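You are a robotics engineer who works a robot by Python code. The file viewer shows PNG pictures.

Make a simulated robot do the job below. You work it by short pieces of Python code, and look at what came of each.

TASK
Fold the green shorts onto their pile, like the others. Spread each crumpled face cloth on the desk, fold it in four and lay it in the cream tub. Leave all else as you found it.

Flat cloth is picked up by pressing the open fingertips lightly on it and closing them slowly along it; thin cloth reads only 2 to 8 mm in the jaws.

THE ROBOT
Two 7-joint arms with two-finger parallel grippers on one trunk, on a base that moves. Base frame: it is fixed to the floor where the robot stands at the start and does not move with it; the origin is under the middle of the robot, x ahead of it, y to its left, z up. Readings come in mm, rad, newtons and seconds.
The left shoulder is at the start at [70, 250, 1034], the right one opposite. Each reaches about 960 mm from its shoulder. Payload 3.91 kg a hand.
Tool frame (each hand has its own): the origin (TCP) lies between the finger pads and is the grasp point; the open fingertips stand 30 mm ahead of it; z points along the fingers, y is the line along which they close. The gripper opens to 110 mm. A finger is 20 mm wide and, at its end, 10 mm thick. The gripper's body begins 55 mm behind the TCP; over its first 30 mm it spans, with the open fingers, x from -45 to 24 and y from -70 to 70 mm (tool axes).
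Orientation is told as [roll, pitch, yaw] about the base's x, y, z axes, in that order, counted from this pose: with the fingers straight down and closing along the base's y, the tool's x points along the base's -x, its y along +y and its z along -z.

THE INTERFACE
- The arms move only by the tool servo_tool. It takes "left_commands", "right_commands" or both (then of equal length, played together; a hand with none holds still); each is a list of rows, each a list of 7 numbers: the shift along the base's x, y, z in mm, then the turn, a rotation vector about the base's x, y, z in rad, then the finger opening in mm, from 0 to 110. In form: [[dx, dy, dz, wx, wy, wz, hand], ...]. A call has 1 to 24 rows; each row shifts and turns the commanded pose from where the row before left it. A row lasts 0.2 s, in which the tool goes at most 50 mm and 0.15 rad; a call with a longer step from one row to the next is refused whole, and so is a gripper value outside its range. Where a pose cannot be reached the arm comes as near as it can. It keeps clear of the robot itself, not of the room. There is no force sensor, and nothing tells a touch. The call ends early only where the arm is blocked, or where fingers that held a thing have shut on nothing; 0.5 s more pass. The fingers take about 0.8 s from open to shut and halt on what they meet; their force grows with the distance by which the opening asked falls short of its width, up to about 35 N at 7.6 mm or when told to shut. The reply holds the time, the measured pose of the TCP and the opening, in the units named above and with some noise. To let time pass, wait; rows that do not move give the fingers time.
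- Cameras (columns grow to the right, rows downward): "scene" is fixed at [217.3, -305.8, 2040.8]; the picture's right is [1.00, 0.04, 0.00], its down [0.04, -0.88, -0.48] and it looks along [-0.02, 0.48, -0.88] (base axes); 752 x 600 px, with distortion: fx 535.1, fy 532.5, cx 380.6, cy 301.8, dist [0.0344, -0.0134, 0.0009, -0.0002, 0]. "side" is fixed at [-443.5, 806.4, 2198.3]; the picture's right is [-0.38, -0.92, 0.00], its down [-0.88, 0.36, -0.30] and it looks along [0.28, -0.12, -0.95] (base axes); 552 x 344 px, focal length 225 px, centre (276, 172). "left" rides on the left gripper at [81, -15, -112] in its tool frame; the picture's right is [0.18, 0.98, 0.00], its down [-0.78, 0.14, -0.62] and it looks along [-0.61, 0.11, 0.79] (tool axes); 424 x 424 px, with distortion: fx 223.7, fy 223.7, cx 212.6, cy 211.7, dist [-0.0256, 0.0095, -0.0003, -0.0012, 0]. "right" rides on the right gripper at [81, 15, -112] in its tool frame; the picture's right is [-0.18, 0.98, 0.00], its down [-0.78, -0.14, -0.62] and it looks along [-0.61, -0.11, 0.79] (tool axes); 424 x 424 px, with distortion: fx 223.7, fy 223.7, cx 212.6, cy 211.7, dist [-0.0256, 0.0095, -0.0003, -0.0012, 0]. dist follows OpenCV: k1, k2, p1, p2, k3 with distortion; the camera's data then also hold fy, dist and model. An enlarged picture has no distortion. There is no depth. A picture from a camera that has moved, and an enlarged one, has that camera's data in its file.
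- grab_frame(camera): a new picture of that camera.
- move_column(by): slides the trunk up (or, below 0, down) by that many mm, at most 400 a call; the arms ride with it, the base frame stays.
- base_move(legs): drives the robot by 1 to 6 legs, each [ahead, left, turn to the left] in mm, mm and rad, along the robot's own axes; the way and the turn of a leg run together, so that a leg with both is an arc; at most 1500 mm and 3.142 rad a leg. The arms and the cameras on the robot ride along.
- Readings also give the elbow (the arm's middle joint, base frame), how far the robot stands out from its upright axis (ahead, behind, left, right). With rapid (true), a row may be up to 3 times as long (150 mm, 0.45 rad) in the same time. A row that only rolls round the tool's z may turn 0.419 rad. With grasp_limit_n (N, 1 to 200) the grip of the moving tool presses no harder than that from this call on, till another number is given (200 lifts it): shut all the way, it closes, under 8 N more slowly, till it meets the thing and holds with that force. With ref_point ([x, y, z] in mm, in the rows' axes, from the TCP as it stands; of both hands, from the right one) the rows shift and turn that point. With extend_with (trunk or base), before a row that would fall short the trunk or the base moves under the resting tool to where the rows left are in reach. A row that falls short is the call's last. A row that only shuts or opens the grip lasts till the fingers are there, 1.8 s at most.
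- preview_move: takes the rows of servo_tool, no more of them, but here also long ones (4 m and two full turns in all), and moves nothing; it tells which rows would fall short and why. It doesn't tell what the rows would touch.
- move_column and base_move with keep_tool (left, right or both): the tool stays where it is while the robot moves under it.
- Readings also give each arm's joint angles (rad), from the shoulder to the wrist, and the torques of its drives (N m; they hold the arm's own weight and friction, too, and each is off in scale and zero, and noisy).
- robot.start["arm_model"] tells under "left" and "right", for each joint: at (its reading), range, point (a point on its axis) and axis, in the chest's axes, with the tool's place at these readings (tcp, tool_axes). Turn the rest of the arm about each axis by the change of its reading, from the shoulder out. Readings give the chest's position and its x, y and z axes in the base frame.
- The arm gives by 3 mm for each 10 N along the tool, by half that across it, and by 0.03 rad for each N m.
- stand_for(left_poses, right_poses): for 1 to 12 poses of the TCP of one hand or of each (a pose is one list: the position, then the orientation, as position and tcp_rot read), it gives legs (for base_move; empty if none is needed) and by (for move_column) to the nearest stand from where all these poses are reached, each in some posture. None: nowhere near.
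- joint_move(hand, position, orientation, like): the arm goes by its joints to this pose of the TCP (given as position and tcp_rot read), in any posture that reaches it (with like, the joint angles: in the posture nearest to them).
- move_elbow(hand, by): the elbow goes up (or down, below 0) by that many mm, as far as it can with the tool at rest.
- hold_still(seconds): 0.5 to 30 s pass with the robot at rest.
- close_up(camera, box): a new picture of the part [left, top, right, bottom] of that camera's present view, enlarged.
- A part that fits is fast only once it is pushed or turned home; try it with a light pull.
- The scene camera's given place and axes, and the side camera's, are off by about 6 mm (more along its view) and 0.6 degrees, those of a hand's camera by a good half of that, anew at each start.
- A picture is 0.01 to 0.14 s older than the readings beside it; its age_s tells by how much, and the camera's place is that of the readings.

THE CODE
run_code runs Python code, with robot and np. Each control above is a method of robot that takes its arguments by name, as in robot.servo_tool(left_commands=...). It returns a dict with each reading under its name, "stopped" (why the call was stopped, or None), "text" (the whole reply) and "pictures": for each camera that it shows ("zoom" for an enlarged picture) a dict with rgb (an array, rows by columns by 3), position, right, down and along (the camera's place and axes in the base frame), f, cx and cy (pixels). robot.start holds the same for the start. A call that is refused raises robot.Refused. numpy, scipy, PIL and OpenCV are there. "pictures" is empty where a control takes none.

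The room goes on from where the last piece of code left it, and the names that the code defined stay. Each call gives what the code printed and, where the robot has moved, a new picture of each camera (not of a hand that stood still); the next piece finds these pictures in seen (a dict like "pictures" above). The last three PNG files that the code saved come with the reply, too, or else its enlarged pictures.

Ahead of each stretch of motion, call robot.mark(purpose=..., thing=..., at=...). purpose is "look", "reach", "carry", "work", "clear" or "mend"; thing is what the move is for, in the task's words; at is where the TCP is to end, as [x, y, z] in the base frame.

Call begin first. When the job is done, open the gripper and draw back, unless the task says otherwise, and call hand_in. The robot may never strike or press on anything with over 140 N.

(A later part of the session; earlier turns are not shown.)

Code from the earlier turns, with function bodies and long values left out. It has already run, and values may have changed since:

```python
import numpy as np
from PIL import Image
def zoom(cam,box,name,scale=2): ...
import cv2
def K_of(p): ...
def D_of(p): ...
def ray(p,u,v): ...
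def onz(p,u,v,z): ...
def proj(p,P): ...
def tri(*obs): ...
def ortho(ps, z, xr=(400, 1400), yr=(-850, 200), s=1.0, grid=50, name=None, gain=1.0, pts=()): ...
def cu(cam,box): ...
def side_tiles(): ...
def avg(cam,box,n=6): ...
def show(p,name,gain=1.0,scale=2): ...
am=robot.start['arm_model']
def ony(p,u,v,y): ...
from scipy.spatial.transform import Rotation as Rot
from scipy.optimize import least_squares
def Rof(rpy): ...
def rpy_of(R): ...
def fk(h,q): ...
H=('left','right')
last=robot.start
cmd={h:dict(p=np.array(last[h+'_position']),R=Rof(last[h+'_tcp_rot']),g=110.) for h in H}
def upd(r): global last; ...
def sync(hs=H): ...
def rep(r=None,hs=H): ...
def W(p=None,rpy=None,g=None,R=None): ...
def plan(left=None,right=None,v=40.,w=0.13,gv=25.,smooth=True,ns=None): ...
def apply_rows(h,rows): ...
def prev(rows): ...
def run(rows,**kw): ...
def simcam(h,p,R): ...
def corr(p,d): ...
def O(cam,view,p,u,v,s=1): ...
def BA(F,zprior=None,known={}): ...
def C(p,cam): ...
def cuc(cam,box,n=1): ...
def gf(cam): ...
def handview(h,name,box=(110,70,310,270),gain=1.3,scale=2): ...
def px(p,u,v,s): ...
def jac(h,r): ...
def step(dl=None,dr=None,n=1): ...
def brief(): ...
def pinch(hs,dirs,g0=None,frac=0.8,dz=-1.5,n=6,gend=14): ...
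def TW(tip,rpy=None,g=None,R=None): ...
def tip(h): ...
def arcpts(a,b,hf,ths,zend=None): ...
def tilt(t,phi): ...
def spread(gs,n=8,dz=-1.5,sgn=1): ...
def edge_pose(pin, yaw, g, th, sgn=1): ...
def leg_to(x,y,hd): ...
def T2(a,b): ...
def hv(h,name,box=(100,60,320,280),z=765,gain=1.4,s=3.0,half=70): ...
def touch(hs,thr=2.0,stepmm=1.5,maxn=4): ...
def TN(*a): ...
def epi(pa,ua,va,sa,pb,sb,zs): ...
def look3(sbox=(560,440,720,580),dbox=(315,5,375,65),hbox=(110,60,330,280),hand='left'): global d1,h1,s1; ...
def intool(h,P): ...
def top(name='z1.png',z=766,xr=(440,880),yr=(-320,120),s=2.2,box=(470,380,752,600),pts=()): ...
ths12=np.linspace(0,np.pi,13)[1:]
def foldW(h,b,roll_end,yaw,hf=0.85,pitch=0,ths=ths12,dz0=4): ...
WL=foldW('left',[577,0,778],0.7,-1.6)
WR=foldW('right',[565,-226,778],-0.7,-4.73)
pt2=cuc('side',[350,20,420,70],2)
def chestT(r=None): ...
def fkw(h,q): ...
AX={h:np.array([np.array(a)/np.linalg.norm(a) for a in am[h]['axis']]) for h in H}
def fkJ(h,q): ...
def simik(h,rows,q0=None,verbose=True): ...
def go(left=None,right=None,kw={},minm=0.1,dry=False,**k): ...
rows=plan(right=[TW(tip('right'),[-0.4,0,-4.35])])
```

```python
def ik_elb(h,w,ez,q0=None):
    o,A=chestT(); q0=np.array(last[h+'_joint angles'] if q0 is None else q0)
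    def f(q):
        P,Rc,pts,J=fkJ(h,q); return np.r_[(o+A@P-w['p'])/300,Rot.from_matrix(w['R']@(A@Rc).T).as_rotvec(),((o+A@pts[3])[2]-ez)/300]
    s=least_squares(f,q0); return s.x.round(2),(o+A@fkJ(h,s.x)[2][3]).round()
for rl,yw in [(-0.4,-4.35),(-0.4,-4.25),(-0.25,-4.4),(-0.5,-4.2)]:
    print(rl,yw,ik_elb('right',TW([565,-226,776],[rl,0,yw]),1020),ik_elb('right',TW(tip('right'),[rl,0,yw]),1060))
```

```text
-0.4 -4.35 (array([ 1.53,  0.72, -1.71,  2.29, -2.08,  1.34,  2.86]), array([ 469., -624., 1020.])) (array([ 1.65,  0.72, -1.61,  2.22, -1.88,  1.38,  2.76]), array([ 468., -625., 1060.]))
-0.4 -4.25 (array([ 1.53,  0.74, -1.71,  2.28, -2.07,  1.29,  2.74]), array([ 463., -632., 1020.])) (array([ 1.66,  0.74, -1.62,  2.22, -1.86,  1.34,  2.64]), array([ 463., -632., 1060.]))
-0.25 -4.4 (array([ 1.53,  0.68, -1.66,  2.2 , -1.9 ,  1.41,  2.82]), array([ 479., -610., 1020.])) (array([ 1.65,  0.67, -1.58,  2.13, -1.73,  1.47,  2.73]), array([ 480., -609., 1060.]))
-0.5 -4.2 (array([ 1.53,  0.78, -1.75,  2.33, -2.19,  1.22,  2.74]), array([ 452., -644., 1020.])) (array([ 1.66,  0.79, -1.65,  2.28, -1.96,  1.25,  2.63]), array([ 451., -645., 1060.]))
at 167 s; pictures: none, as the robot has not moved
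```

```python
robot.mark(purpose="mend",thing="purple face cloth",at=[553,-226,804])
run(plan(right=[TW(tip('right'),[-0.42,0,-4.27])]))
r=robot.move_elbow(hand="right",by=150); upd(r); sync(['right']); rep(hs=['right'])
if last['right_elbow'][2]>1000:
    robot.mark(purpose="work",thing="purple face cloth",at=[553,-226,804])
    ok=go([TW([585,0,808],[0.62,0,-1.6]),TW([575,0,778],[0.68,0,-1.6])],[TW([573,-226,812],[-0.42,0,-4.27]),TW([563,-226,776],[-0.42,0,-4.27])],v=22); rep()
psn=top(); a1=handview('left','z2.png',(60,40,380,360),1.6,2); a2=handview('right','z3.png',(60,40,380,360),1.4,2)
```

```text
right [580.9, -231.8, 874.1] [-0.42, -0.003, 2.014] gap 3.8 cmd [ 580.9 -231.8  874.1] elb [462.2, -632.9, 1068.3] 
    q [1.682, 0.744, -1.649, 2.243, -1.885, 1.318, 2.688] tq [19.73, -0.02, 9.87, 0.11, -0.54, 0.01, -0.18]
base [78.6, -130.1, 0.008] chest [85.7, -129.4, 1034.4] t 170.6
left [556.4, -0.4, 800.0] [0.684, 0.003, -1.601] gap 4.0 cmd [5.561e+02 6.000e-01 8.013e+02] elb [471.0, 361.0, 1036.0] 
    q [1.593, 0.682, -1.902, 2.396, 0.661, -1.48, 0.241] tq [20.31, -0.77, 5.91, 2.52, -0.57, 0.0, -0.09]
right [551.3, -231.0, 804.5] [-0.42, -0.003, 2.014] gap 3.8 cmd [ 551.9 -231.2  803.4] elb [464.0, -632.0, 1026.9] 
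    q [1.555, 0.74, -1.737, 2.311, -2.1, 1.285, 2.798] tq [19.31, 0.16, 8.63, 1.61, -0.55, 0.08, -0.14]
base [78.6, -130.1, 0.008] chest [85.5, -129.5, 1035.2] t 172.7
at 173 s; pictures: scene, right, left, side, z1.png, z2.png, z3.png
```

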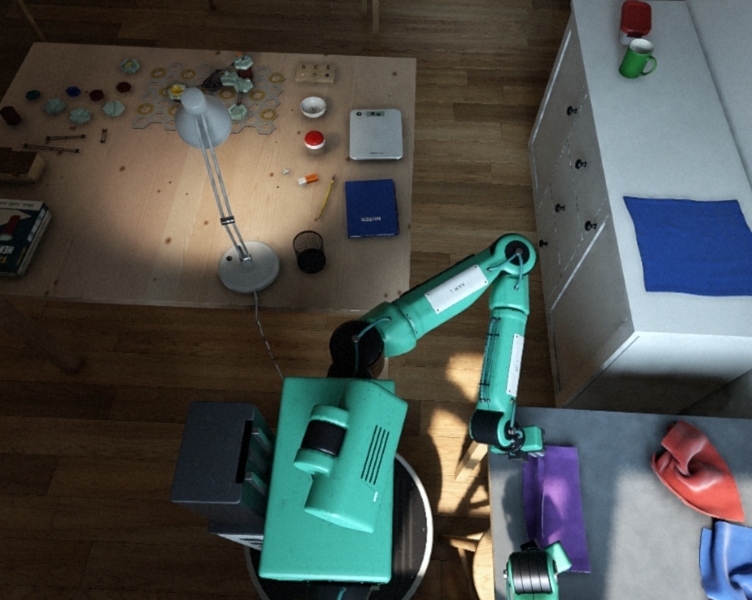

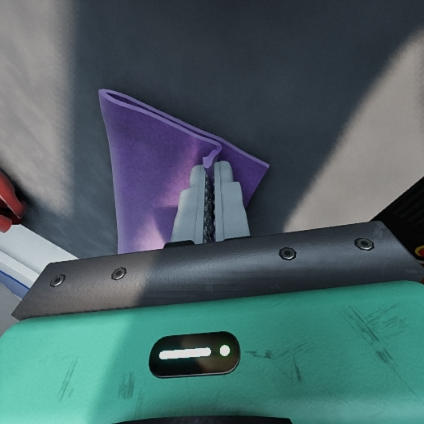

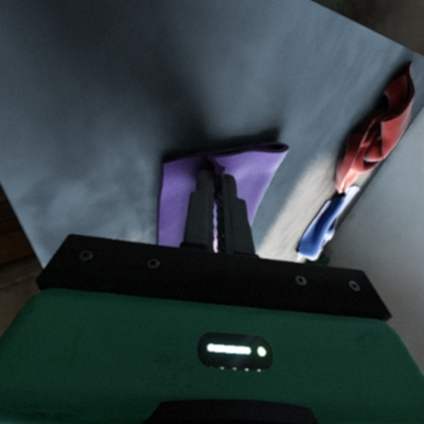

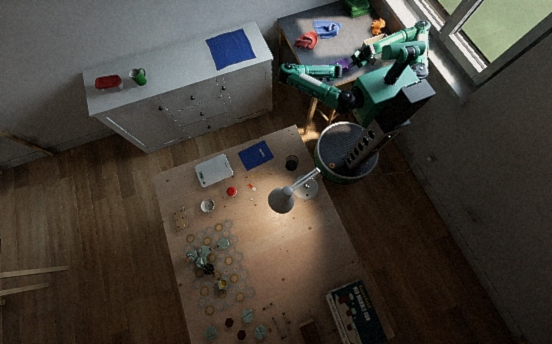

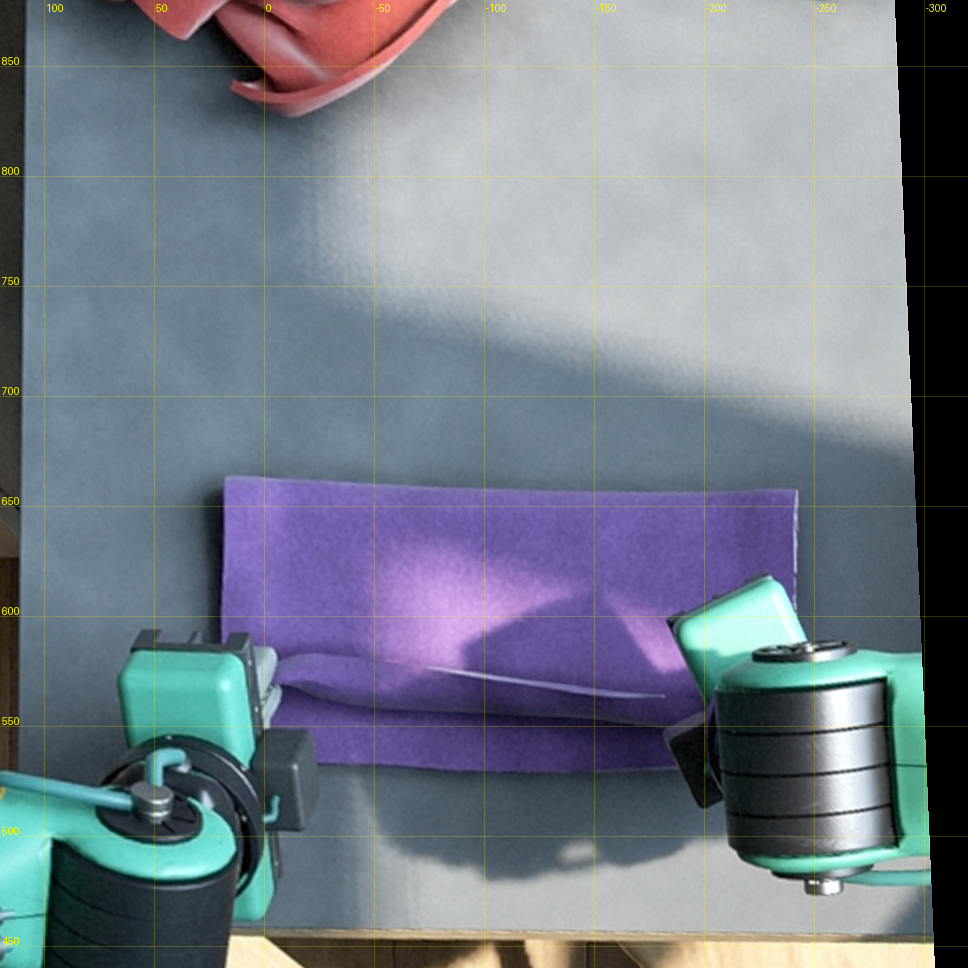

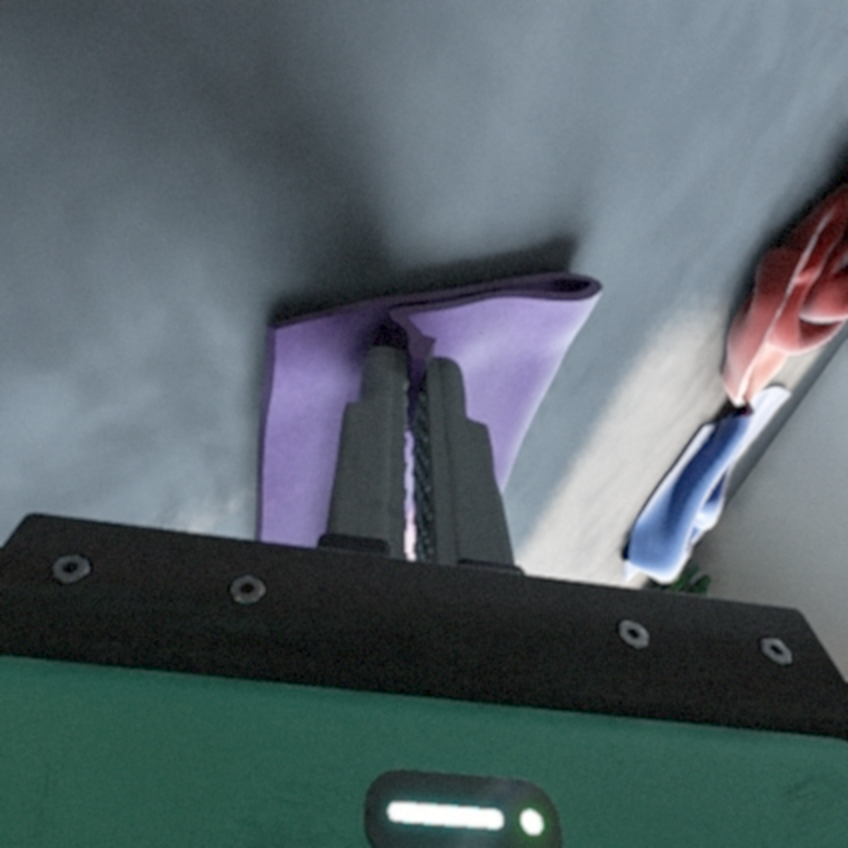

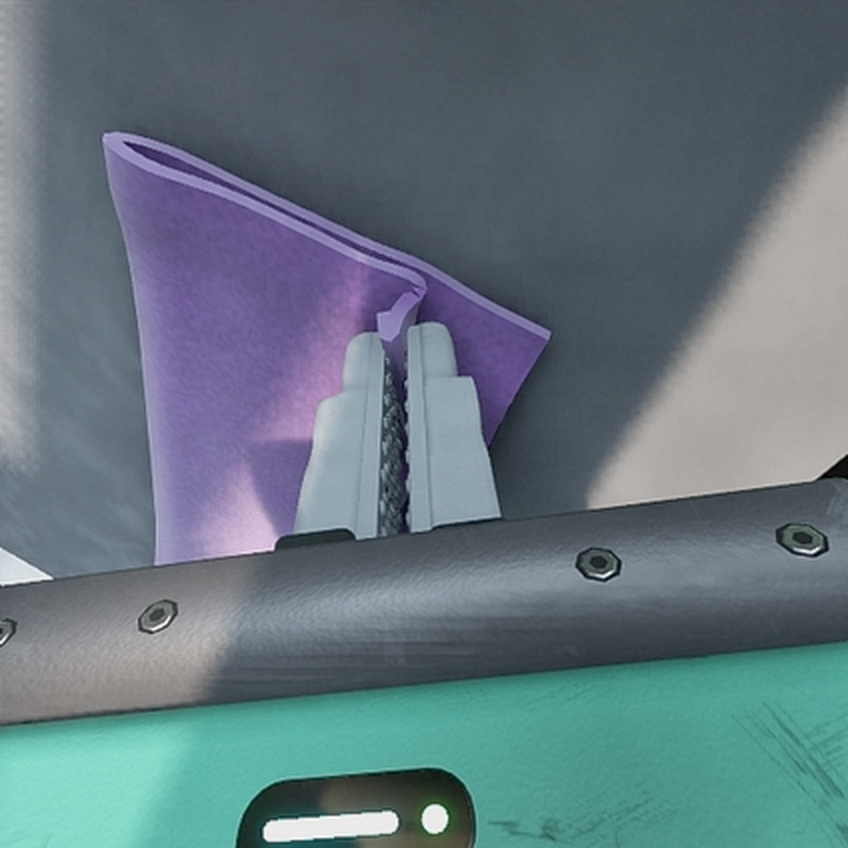

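```python
robot.mark(purpose="reach",thing="purple face cloth",at=[598,2,797])
WL=[TW([562,0,779],[0.35,0,-1.6],28),TW([538,0,781],[0.15,0,-1.6],30),TW([545,5,825],[0,0,-1.3],36),TW([597,3,815],[-0.09,0,0],42)]
WR=[TW([553,-228,778],[-0.25,0,-4.27],28),TW([530,-232,781],[-0.1,0,-4.25],30),TW([535,-250,830],[0,0,-4.0],36),TW([600,-400,900],[0,0,-3.14],50)]
ok=go(WL,WR,v=[12,14,30,40],w=0.145,gv=15); rep()
psn=top(); pL=hv('left','l',z=768,gain=1.7,half=80); Image.open('z1.png').save('z9.png')
```

```text
left [597.1, 4.7, 843.4] [-0.087, 0.002, 0.002] gap 41.8 cmd [597.    5.7 844.9] elb [464.1, 367.0, 1068.9] 
    q [1.691, 0.705, -1.714, 1.986, 1.653, -1.391, 1.264] tq [25.69, -1.08, 9.0, 0.89, -0.1, 0.09, -0.08]
right [599.3, -400.3, 930.2] [0.0, -0.002, 3.14] gap 49.8 cmd [ 600. -400.  930.] elb [386.1, -701.9, 1080.9] 
    q [1.77, 0.997, -1.574, 1.998, -1.407, 1.674, 1.019] tq [19.76, -2.98, 10.06, -0.57, -0.27, 0.0, 0.02]
base [78.6, -130.1, 0.008] chest [85.7, -130.0, 1033.9] t 176.9
at 177 s; pictures: scene, right, left, side, la.png, lb.png, z9.png
```

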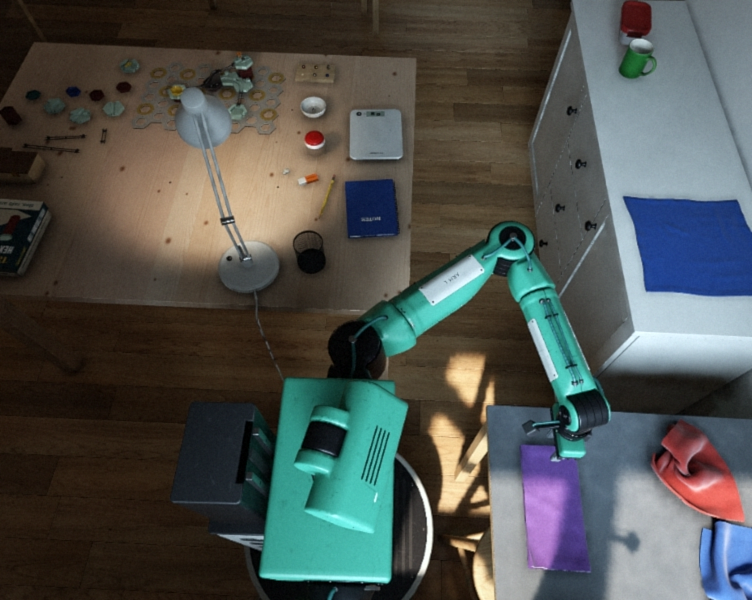

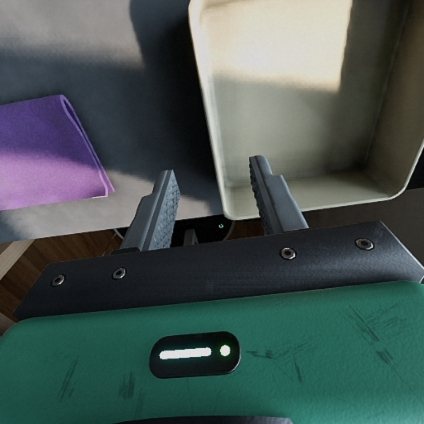

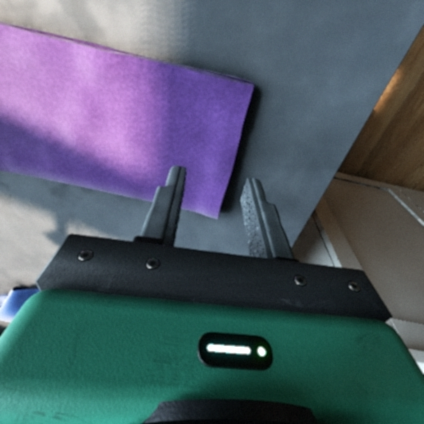

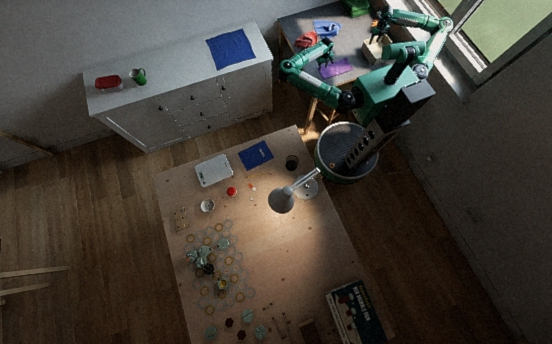

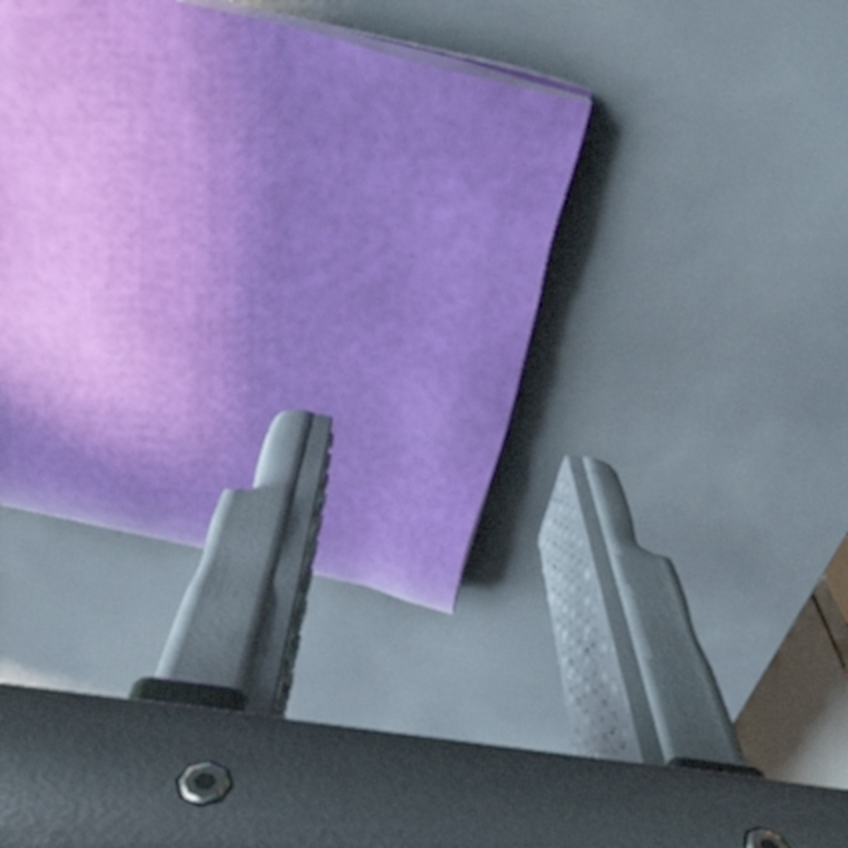

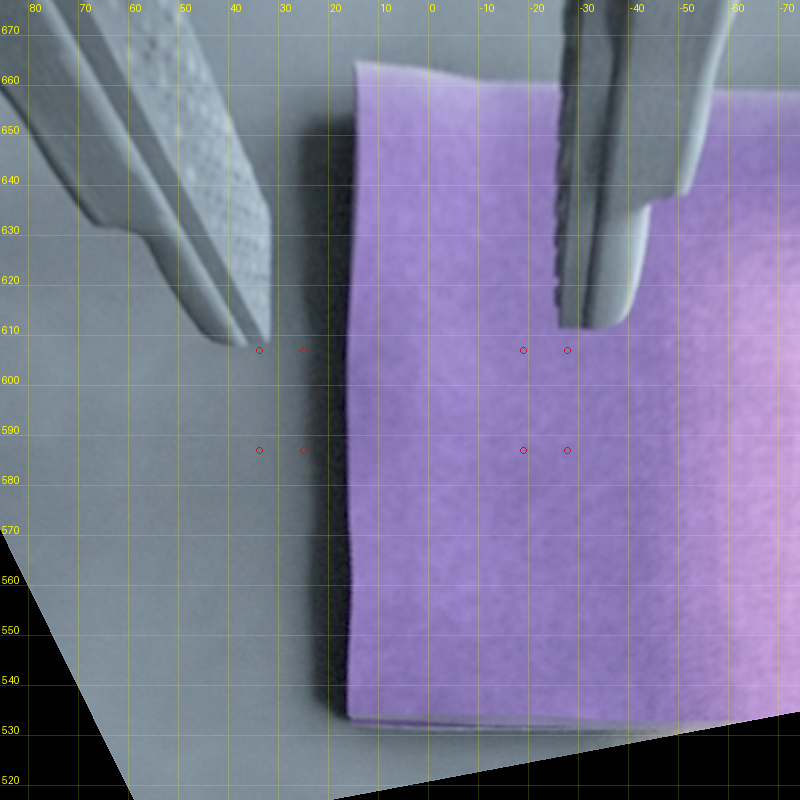

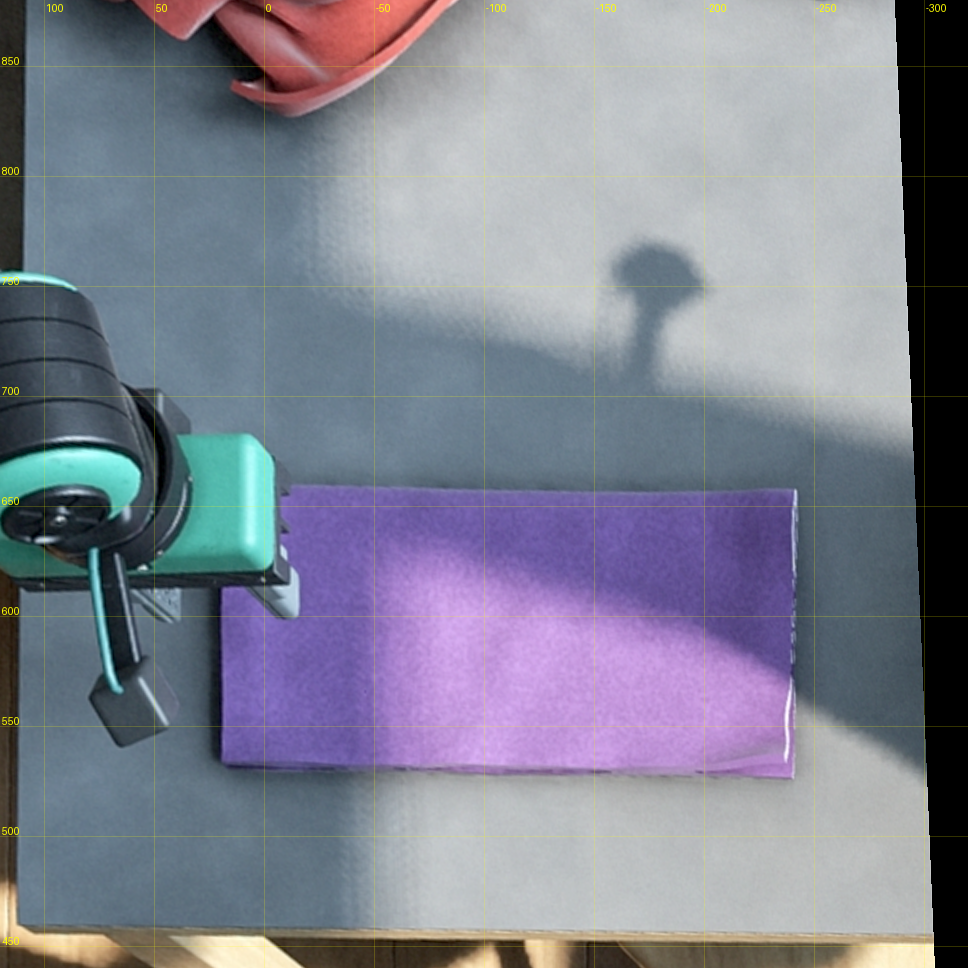

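```python
def edge_down(h,pin,yaw,g,t,sgn=1,hover=16):
    th=np.arcsin(t/(g+7)); p=np.array(pin,float)
    return go(**{h:[edge_pose(p+[0,0,hover],yaw,g,th,sgn),edge_pose(p,yaw,g,th,sgn)]},v=[35,10])
def edge_close(h,yaw,t,sgn=1,gend=15,frac=0.15,dg=6):
    g0=cmd[h]['g']; R=cmd[h]['R']; pin=tip(h)-sgn*R[:,1]*g0/2; d=sgn*R[:,1]*[1,1,0]
    n=int(np.ceil((g0-gend)/dg))
    Wc=[edge_pose(pin+d*frac*(g0-g),yaw,g,np.arcsin(t/(g+7)),sgn) for g in np.linspace(g0,gend,n+1)[1:]]
    rows=plan(**{h:Wc},smooth=False); rows[h]=np.vstack([rows[h],[0,0,0,0,0,0,0]])
    return run(rows)
edge_down('left',[593,-23,764.3],0,42,4.5); touch(['left'],thr=1.7,maxn=2,stepmm=1.2)
edge_close('left',0,4.5); brief()
a1=handview('left','z1.png',(110,60,310,260),1.5,2)
```

```text
left [592.7, -1.1, 793.1] dz 2.1 gap 42.0 tq [20.81, -1.6, 5.58, 1.32] | right [599.3, -400.6, 930.2] dz 0.2 gap 49.8 tq [18.79, -2.95, 10.23, -1.04]
left [593.6, -5.7, 794.4] dz 3.5 gap 8.4 tq [18.37, -1.49, 5.15, 1.28] | right [599.1, -400.5, 930.4] dz 0.4 gap 49.8 tq [18.93, -2.95, 10.09, -0.98]
at 180 s; pictures: scene, left, side, z1.png
```

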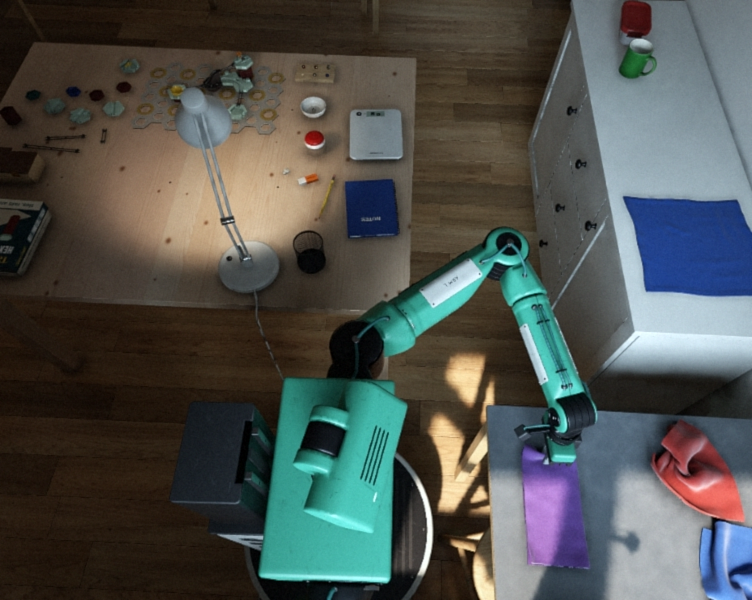

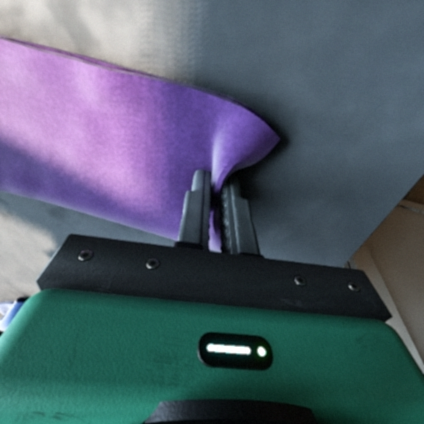

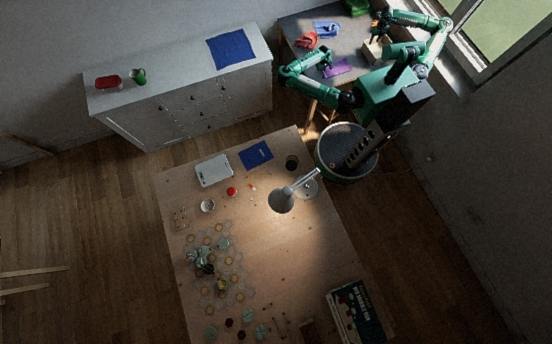

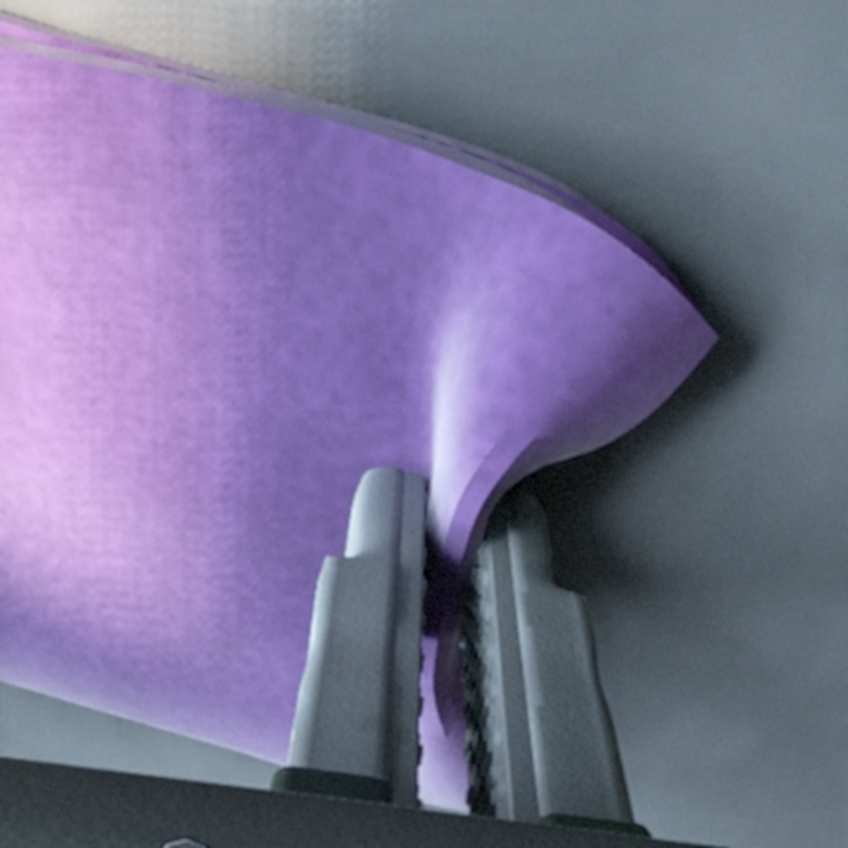

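```python
a=tip('left')+[0,0,4]; b=[590,-189,782]
WL=[TW(p,[-0.2+0.68*np.clip((t/np.pi-0.1)/0.85,0,1),0,0]) for p,t in zip(arcpts(a,b,0.85,ths12),ths12)]
p0=cmd['right']['p'].copy()
WR=[W(p0+(np.array([700,-470,940])-p0)*min(1,(i+1)/6)) for i in range(12)]
robot.mark(purpose="work",thing="purple face cloth",at=WL[-1]['p'].tolist())
ok=go(WL,WR,v=45); rep()
psn=top(); a1=handview('left','z2.png',(60,20,380,340),1.6,2); prt=gf('right'); show(prt,'z3.png',1.4,2.4)
```

```text
left [589.9, -204.2, 807.2] [0.489, -0.002, 0.002] gap 7.0 cmd [ 590.  -202.9  808.6] elb [542.0, 59.0, 1089.0] 
    q [1.726, -0.113, -1.894, 1.452, 1.737, -1.74, 1.508] tq [27.98, 0.19, 6.43, -0.6, -0.17, -0.38, -0.08]
right [699.6, -470.2, 940.8] [-0.002, -0.002, 3.14] gap 49.8 cmd [ 700. -470.  940.] elb [402.9, -689.1, 1080.2] 
    q [1.754, 0.942, -1.571, 1.628, -1.456, 1.712, 0.703] tq [22.65, -2.89, 10.67, -0.46, -0.22, 0.08, -0.01]
base [78.6, -130.1, 0.008] chest [86.5, -131.5, 1033.3] t 183.7
at 184 s; pictures: scene, right, left, side, z1.png, z2.png, z3.png
```

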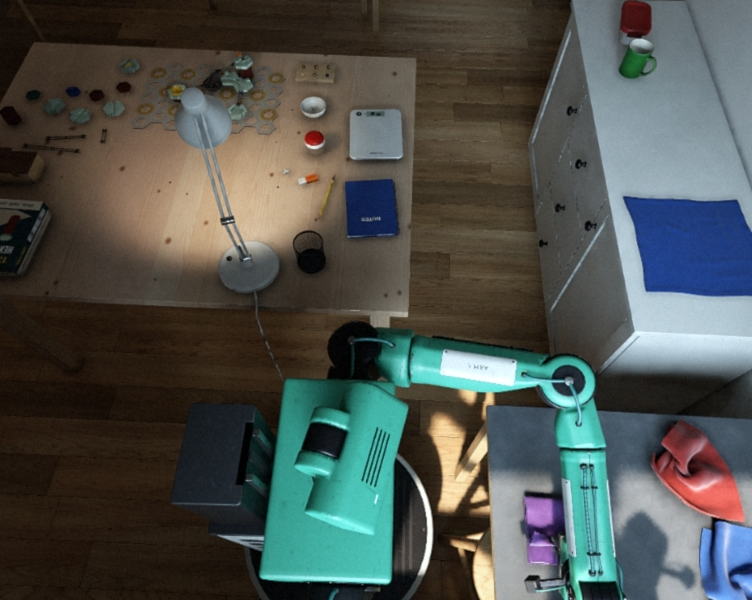

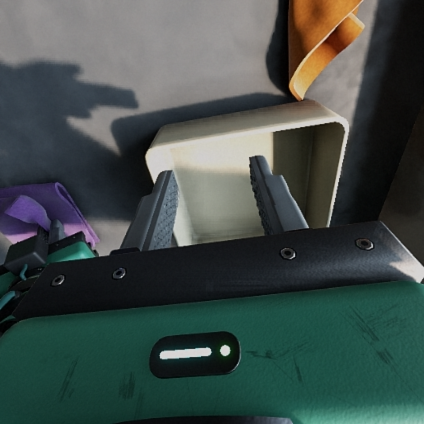

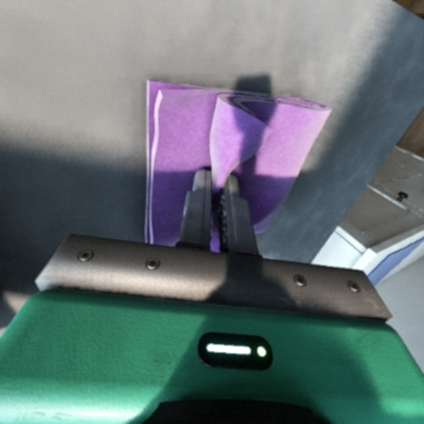

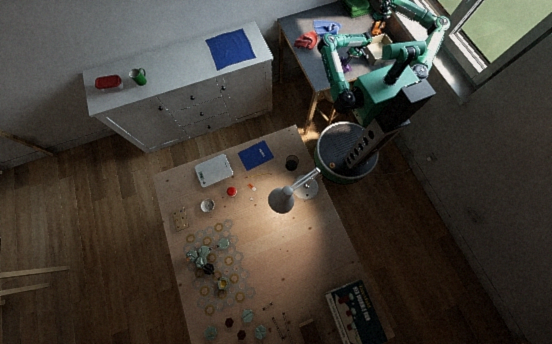

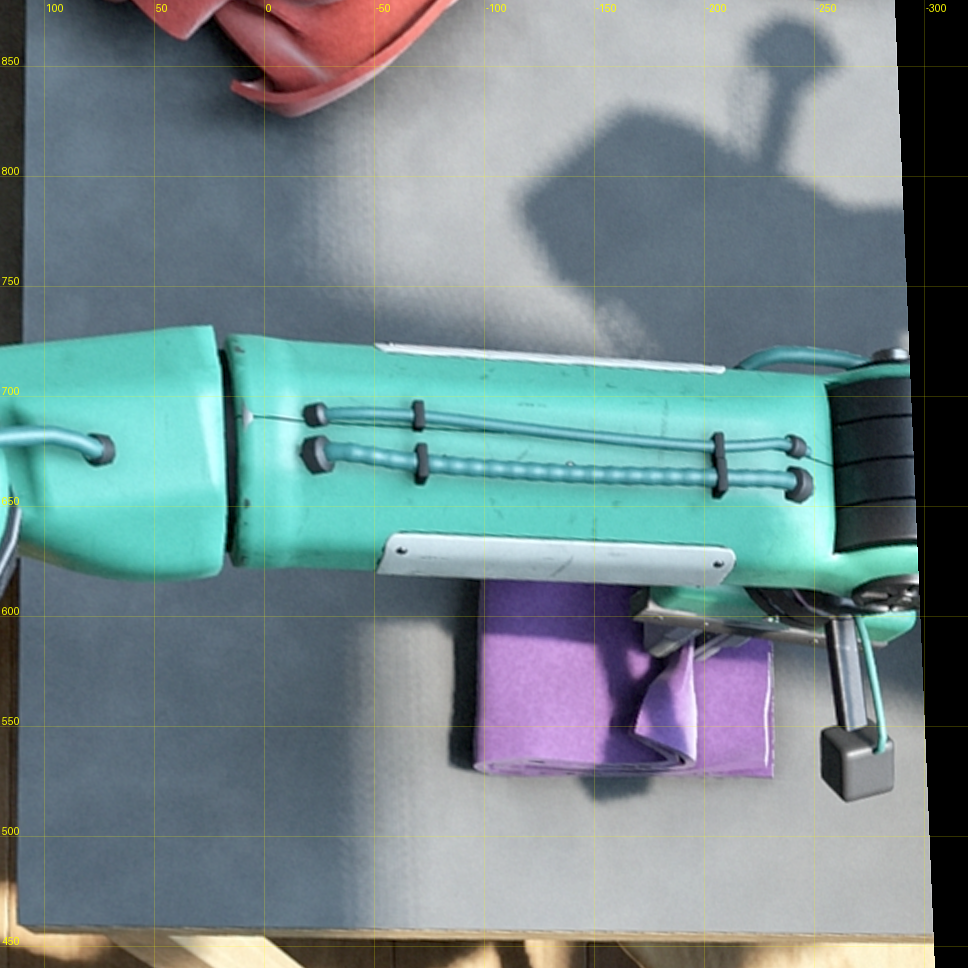

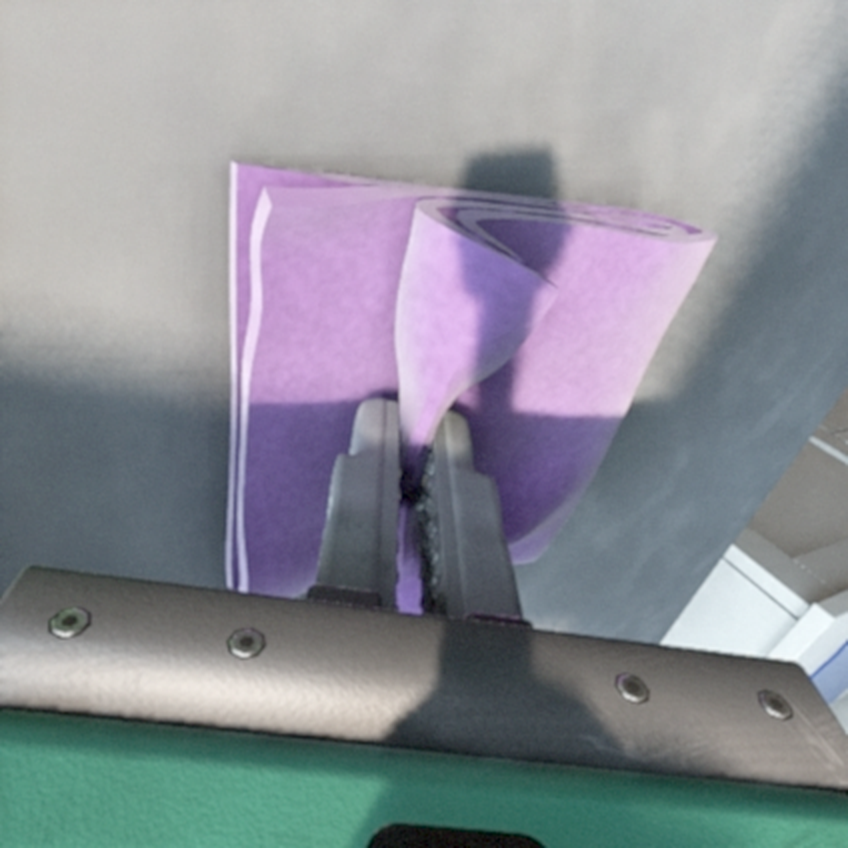

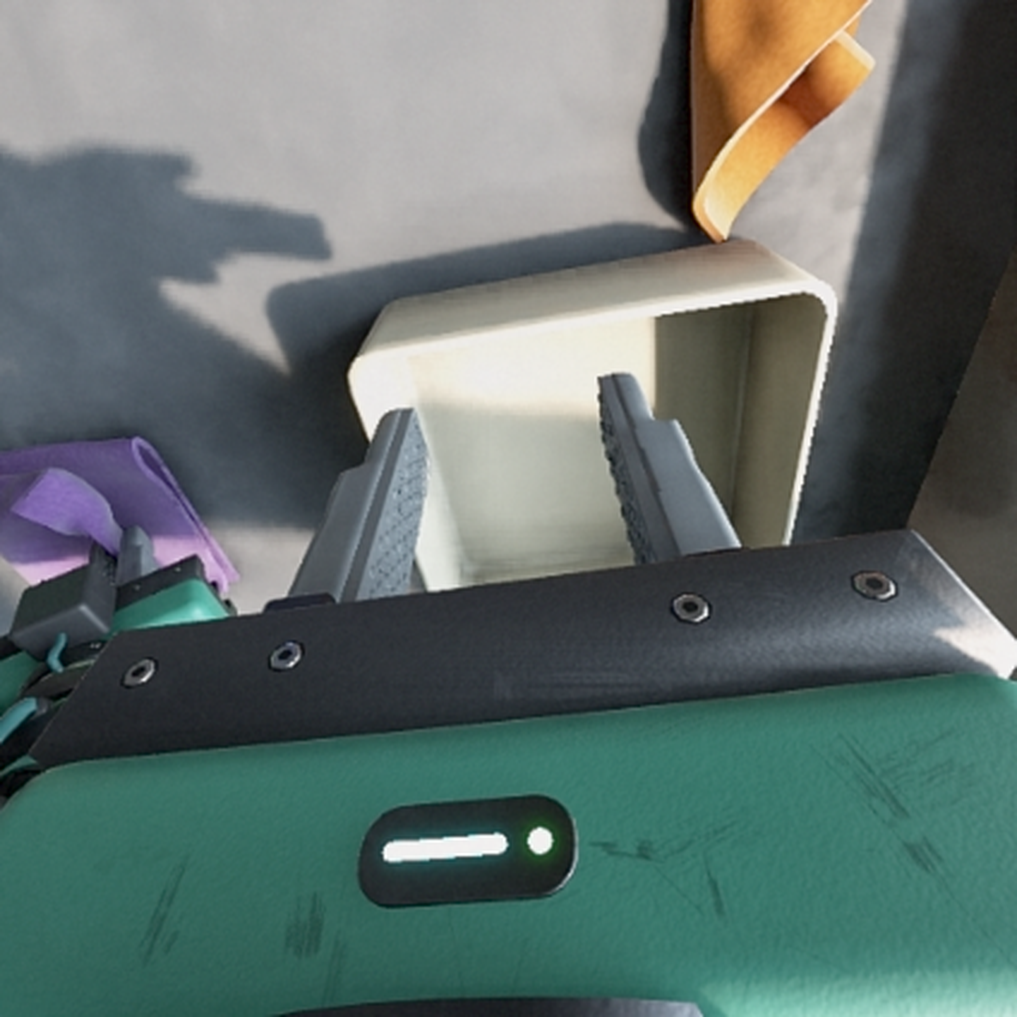

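```python
robot.mark(purpose="clear",thing="purple face cloth",at=[640,110,900])
WL=[TW([590,-200,782],[0.25,0,0],28),TW([590,-238,781],[0.1,0,0],30),TW([592,-235,825],[0,0,0],34),TW([650,130,880],[0,0,-0.5],38)]
ok=go(WL,v=[12,14,25,48],w=0.145,gv=15); rep(hs=['left'])
psn=top(z=772)
pt3=cuc('side',[350,20,420,70],2); show(pt3,'z2.png',1.5,2)
ortho([prt],835,xr=(450,750),yr=(-650,-350),s=3,name='z3.png',gain=1.3,grid=20)
```

```text
left [650.1, 129.2, 908.9] [0.007, 0.002, -0.496] gap 37.2 cmd [650. 130. 910.] elb [414.0, 417.0, 1088.0] 
    q [1.78, 0.876, -1.667, 1.836, 1.71, -1.602, 0.454] tq [24.77, -3.27, 8.03, -0.23, -0.19, -0.02, 0.03]
base [78.6, -130.1, 0.008] chest [86.1, -129.8, 1032.9] t 189.4
at 189 s; pictures: scene, left, side, z1.png, z2.png, z3.png
```

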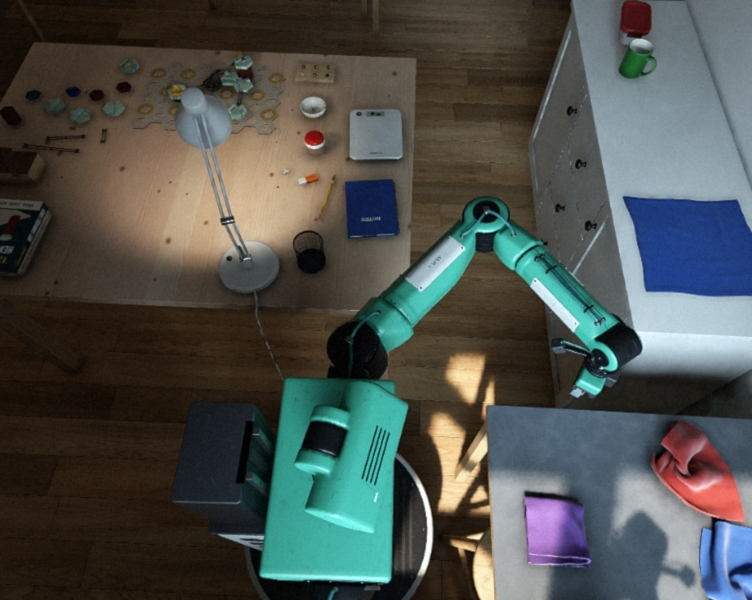

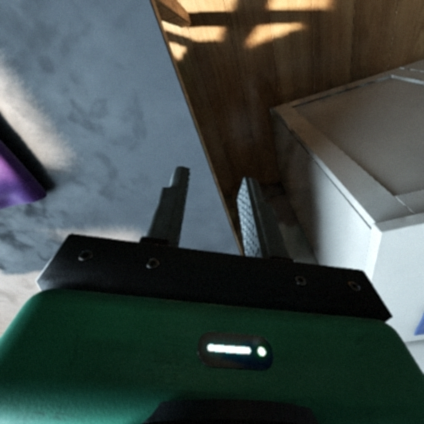

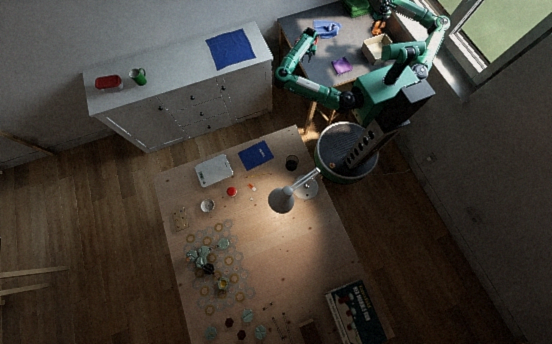

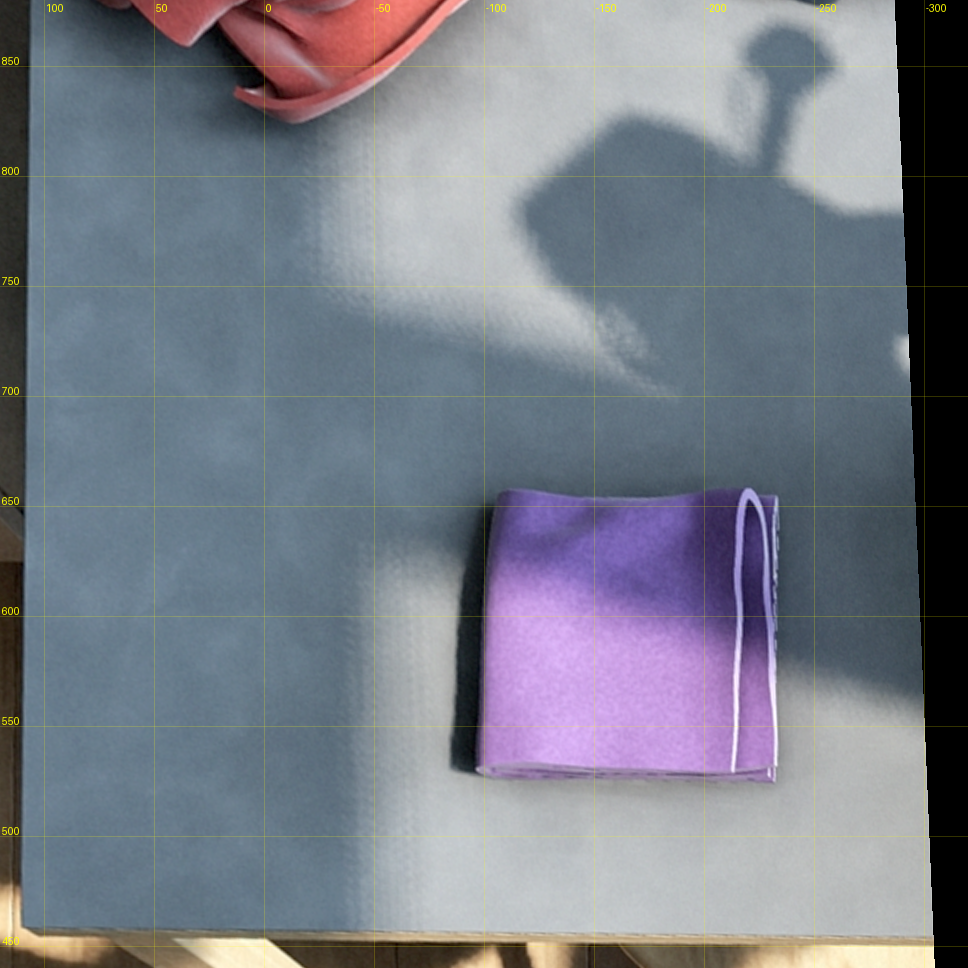

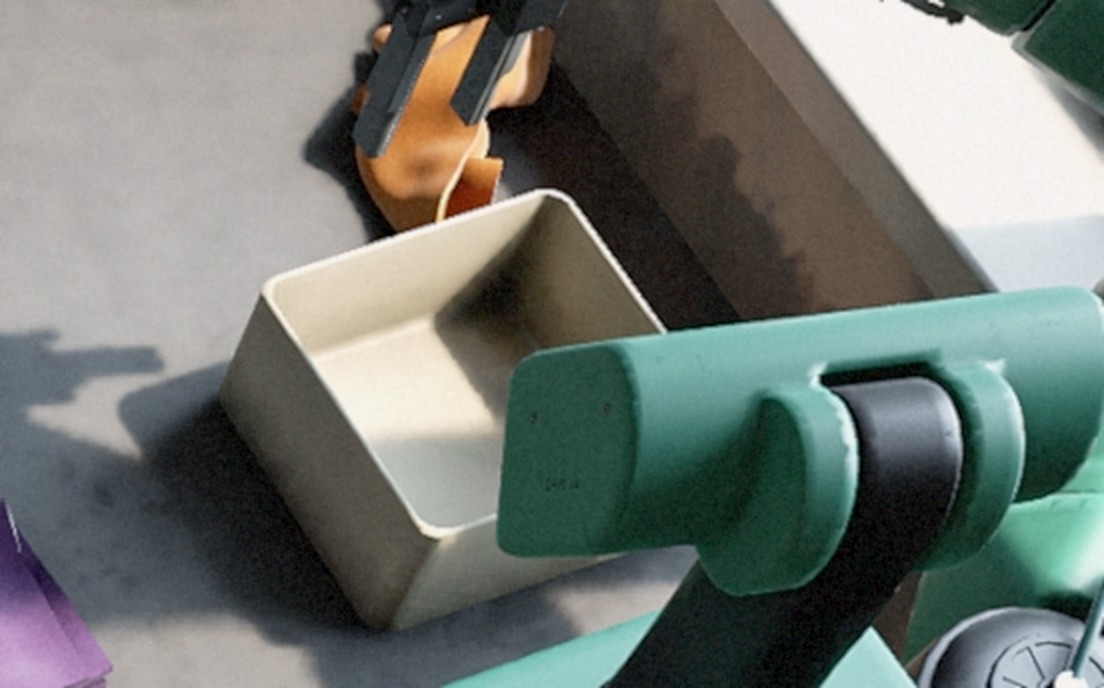

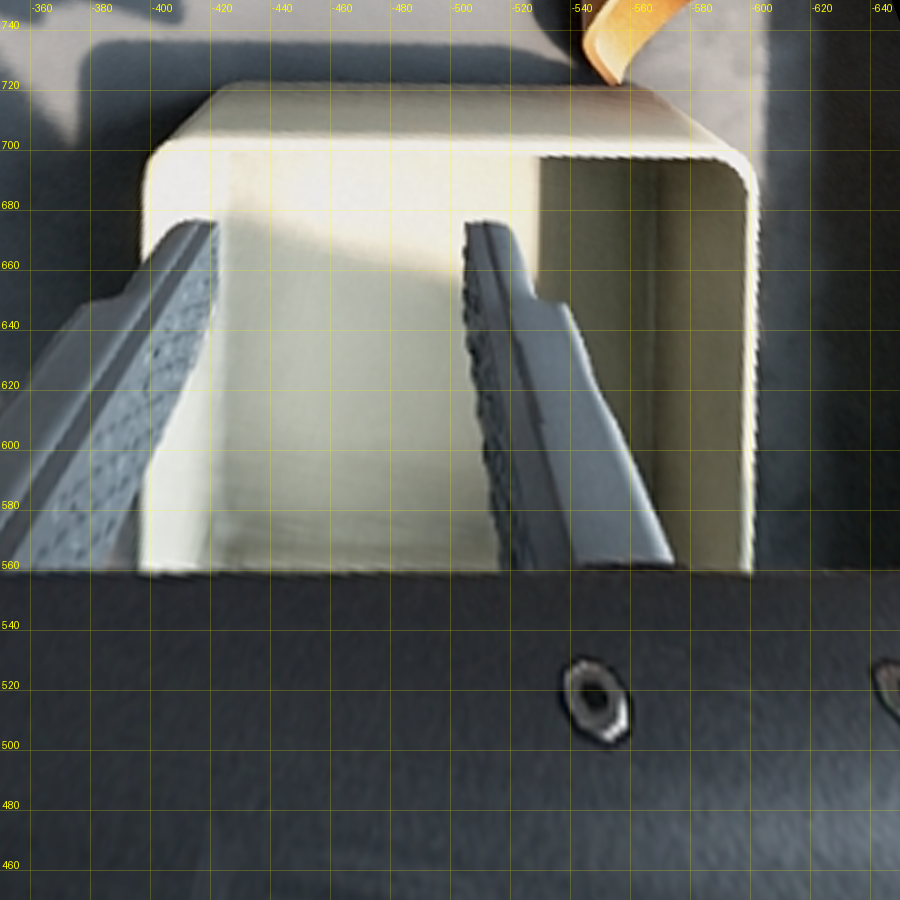

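```python
print('tub far-left',TN((prt,354,366,2.4),(pt3,266,285,2)),'far-right',TN((prt,829,287,2.4),(pt3,556,191,2)))
for z in (835,840): print(z,onz(pt3,*px(pt3,434,535,2),z))
robot.mark(purpose="reach",thing="purple face cloth",at=[592,-125,797])
ok=go(right=[W([620,-220,900],[0,0,-3.14],54),edge_pose([592,-152,815],-3.14,56,0.16,-1)],v=[48,35]); rep(hs=['right'])
pR=hv('right','r',z=772,half=80)
```

```text
tub far-left (array([ 699.1, -401.8,  832.2]), [0.6, 0.6]) far-right (array([ 698.6, -595.1,  832.1]), [3.9, 3.9])
835 [ 506.00603983 -398.24611102  835.        ]
840 [ 502.52772742 -393.82942597  840.        ]
right [591.9, -119.8, 841.1] [0.156, 0.0, 3.142] gap 55.8 cmd [ 591.9 -119.6  840.2] elb [544.0, -457.0, 1073.0] 
    q [1.679, 0.253, -1.698, 1.765, -1.501, 1.606, 1.51] tq [25.0, 0.52, 10.51, -0.16, -0.28, 0.15, -0.05]
base [78.6, -130.1, 0.008] chest [86.2, -128.6, 1032.8] t 192.7
at 193 s; pictures: scene, right, side, ra.png, rb.png
```

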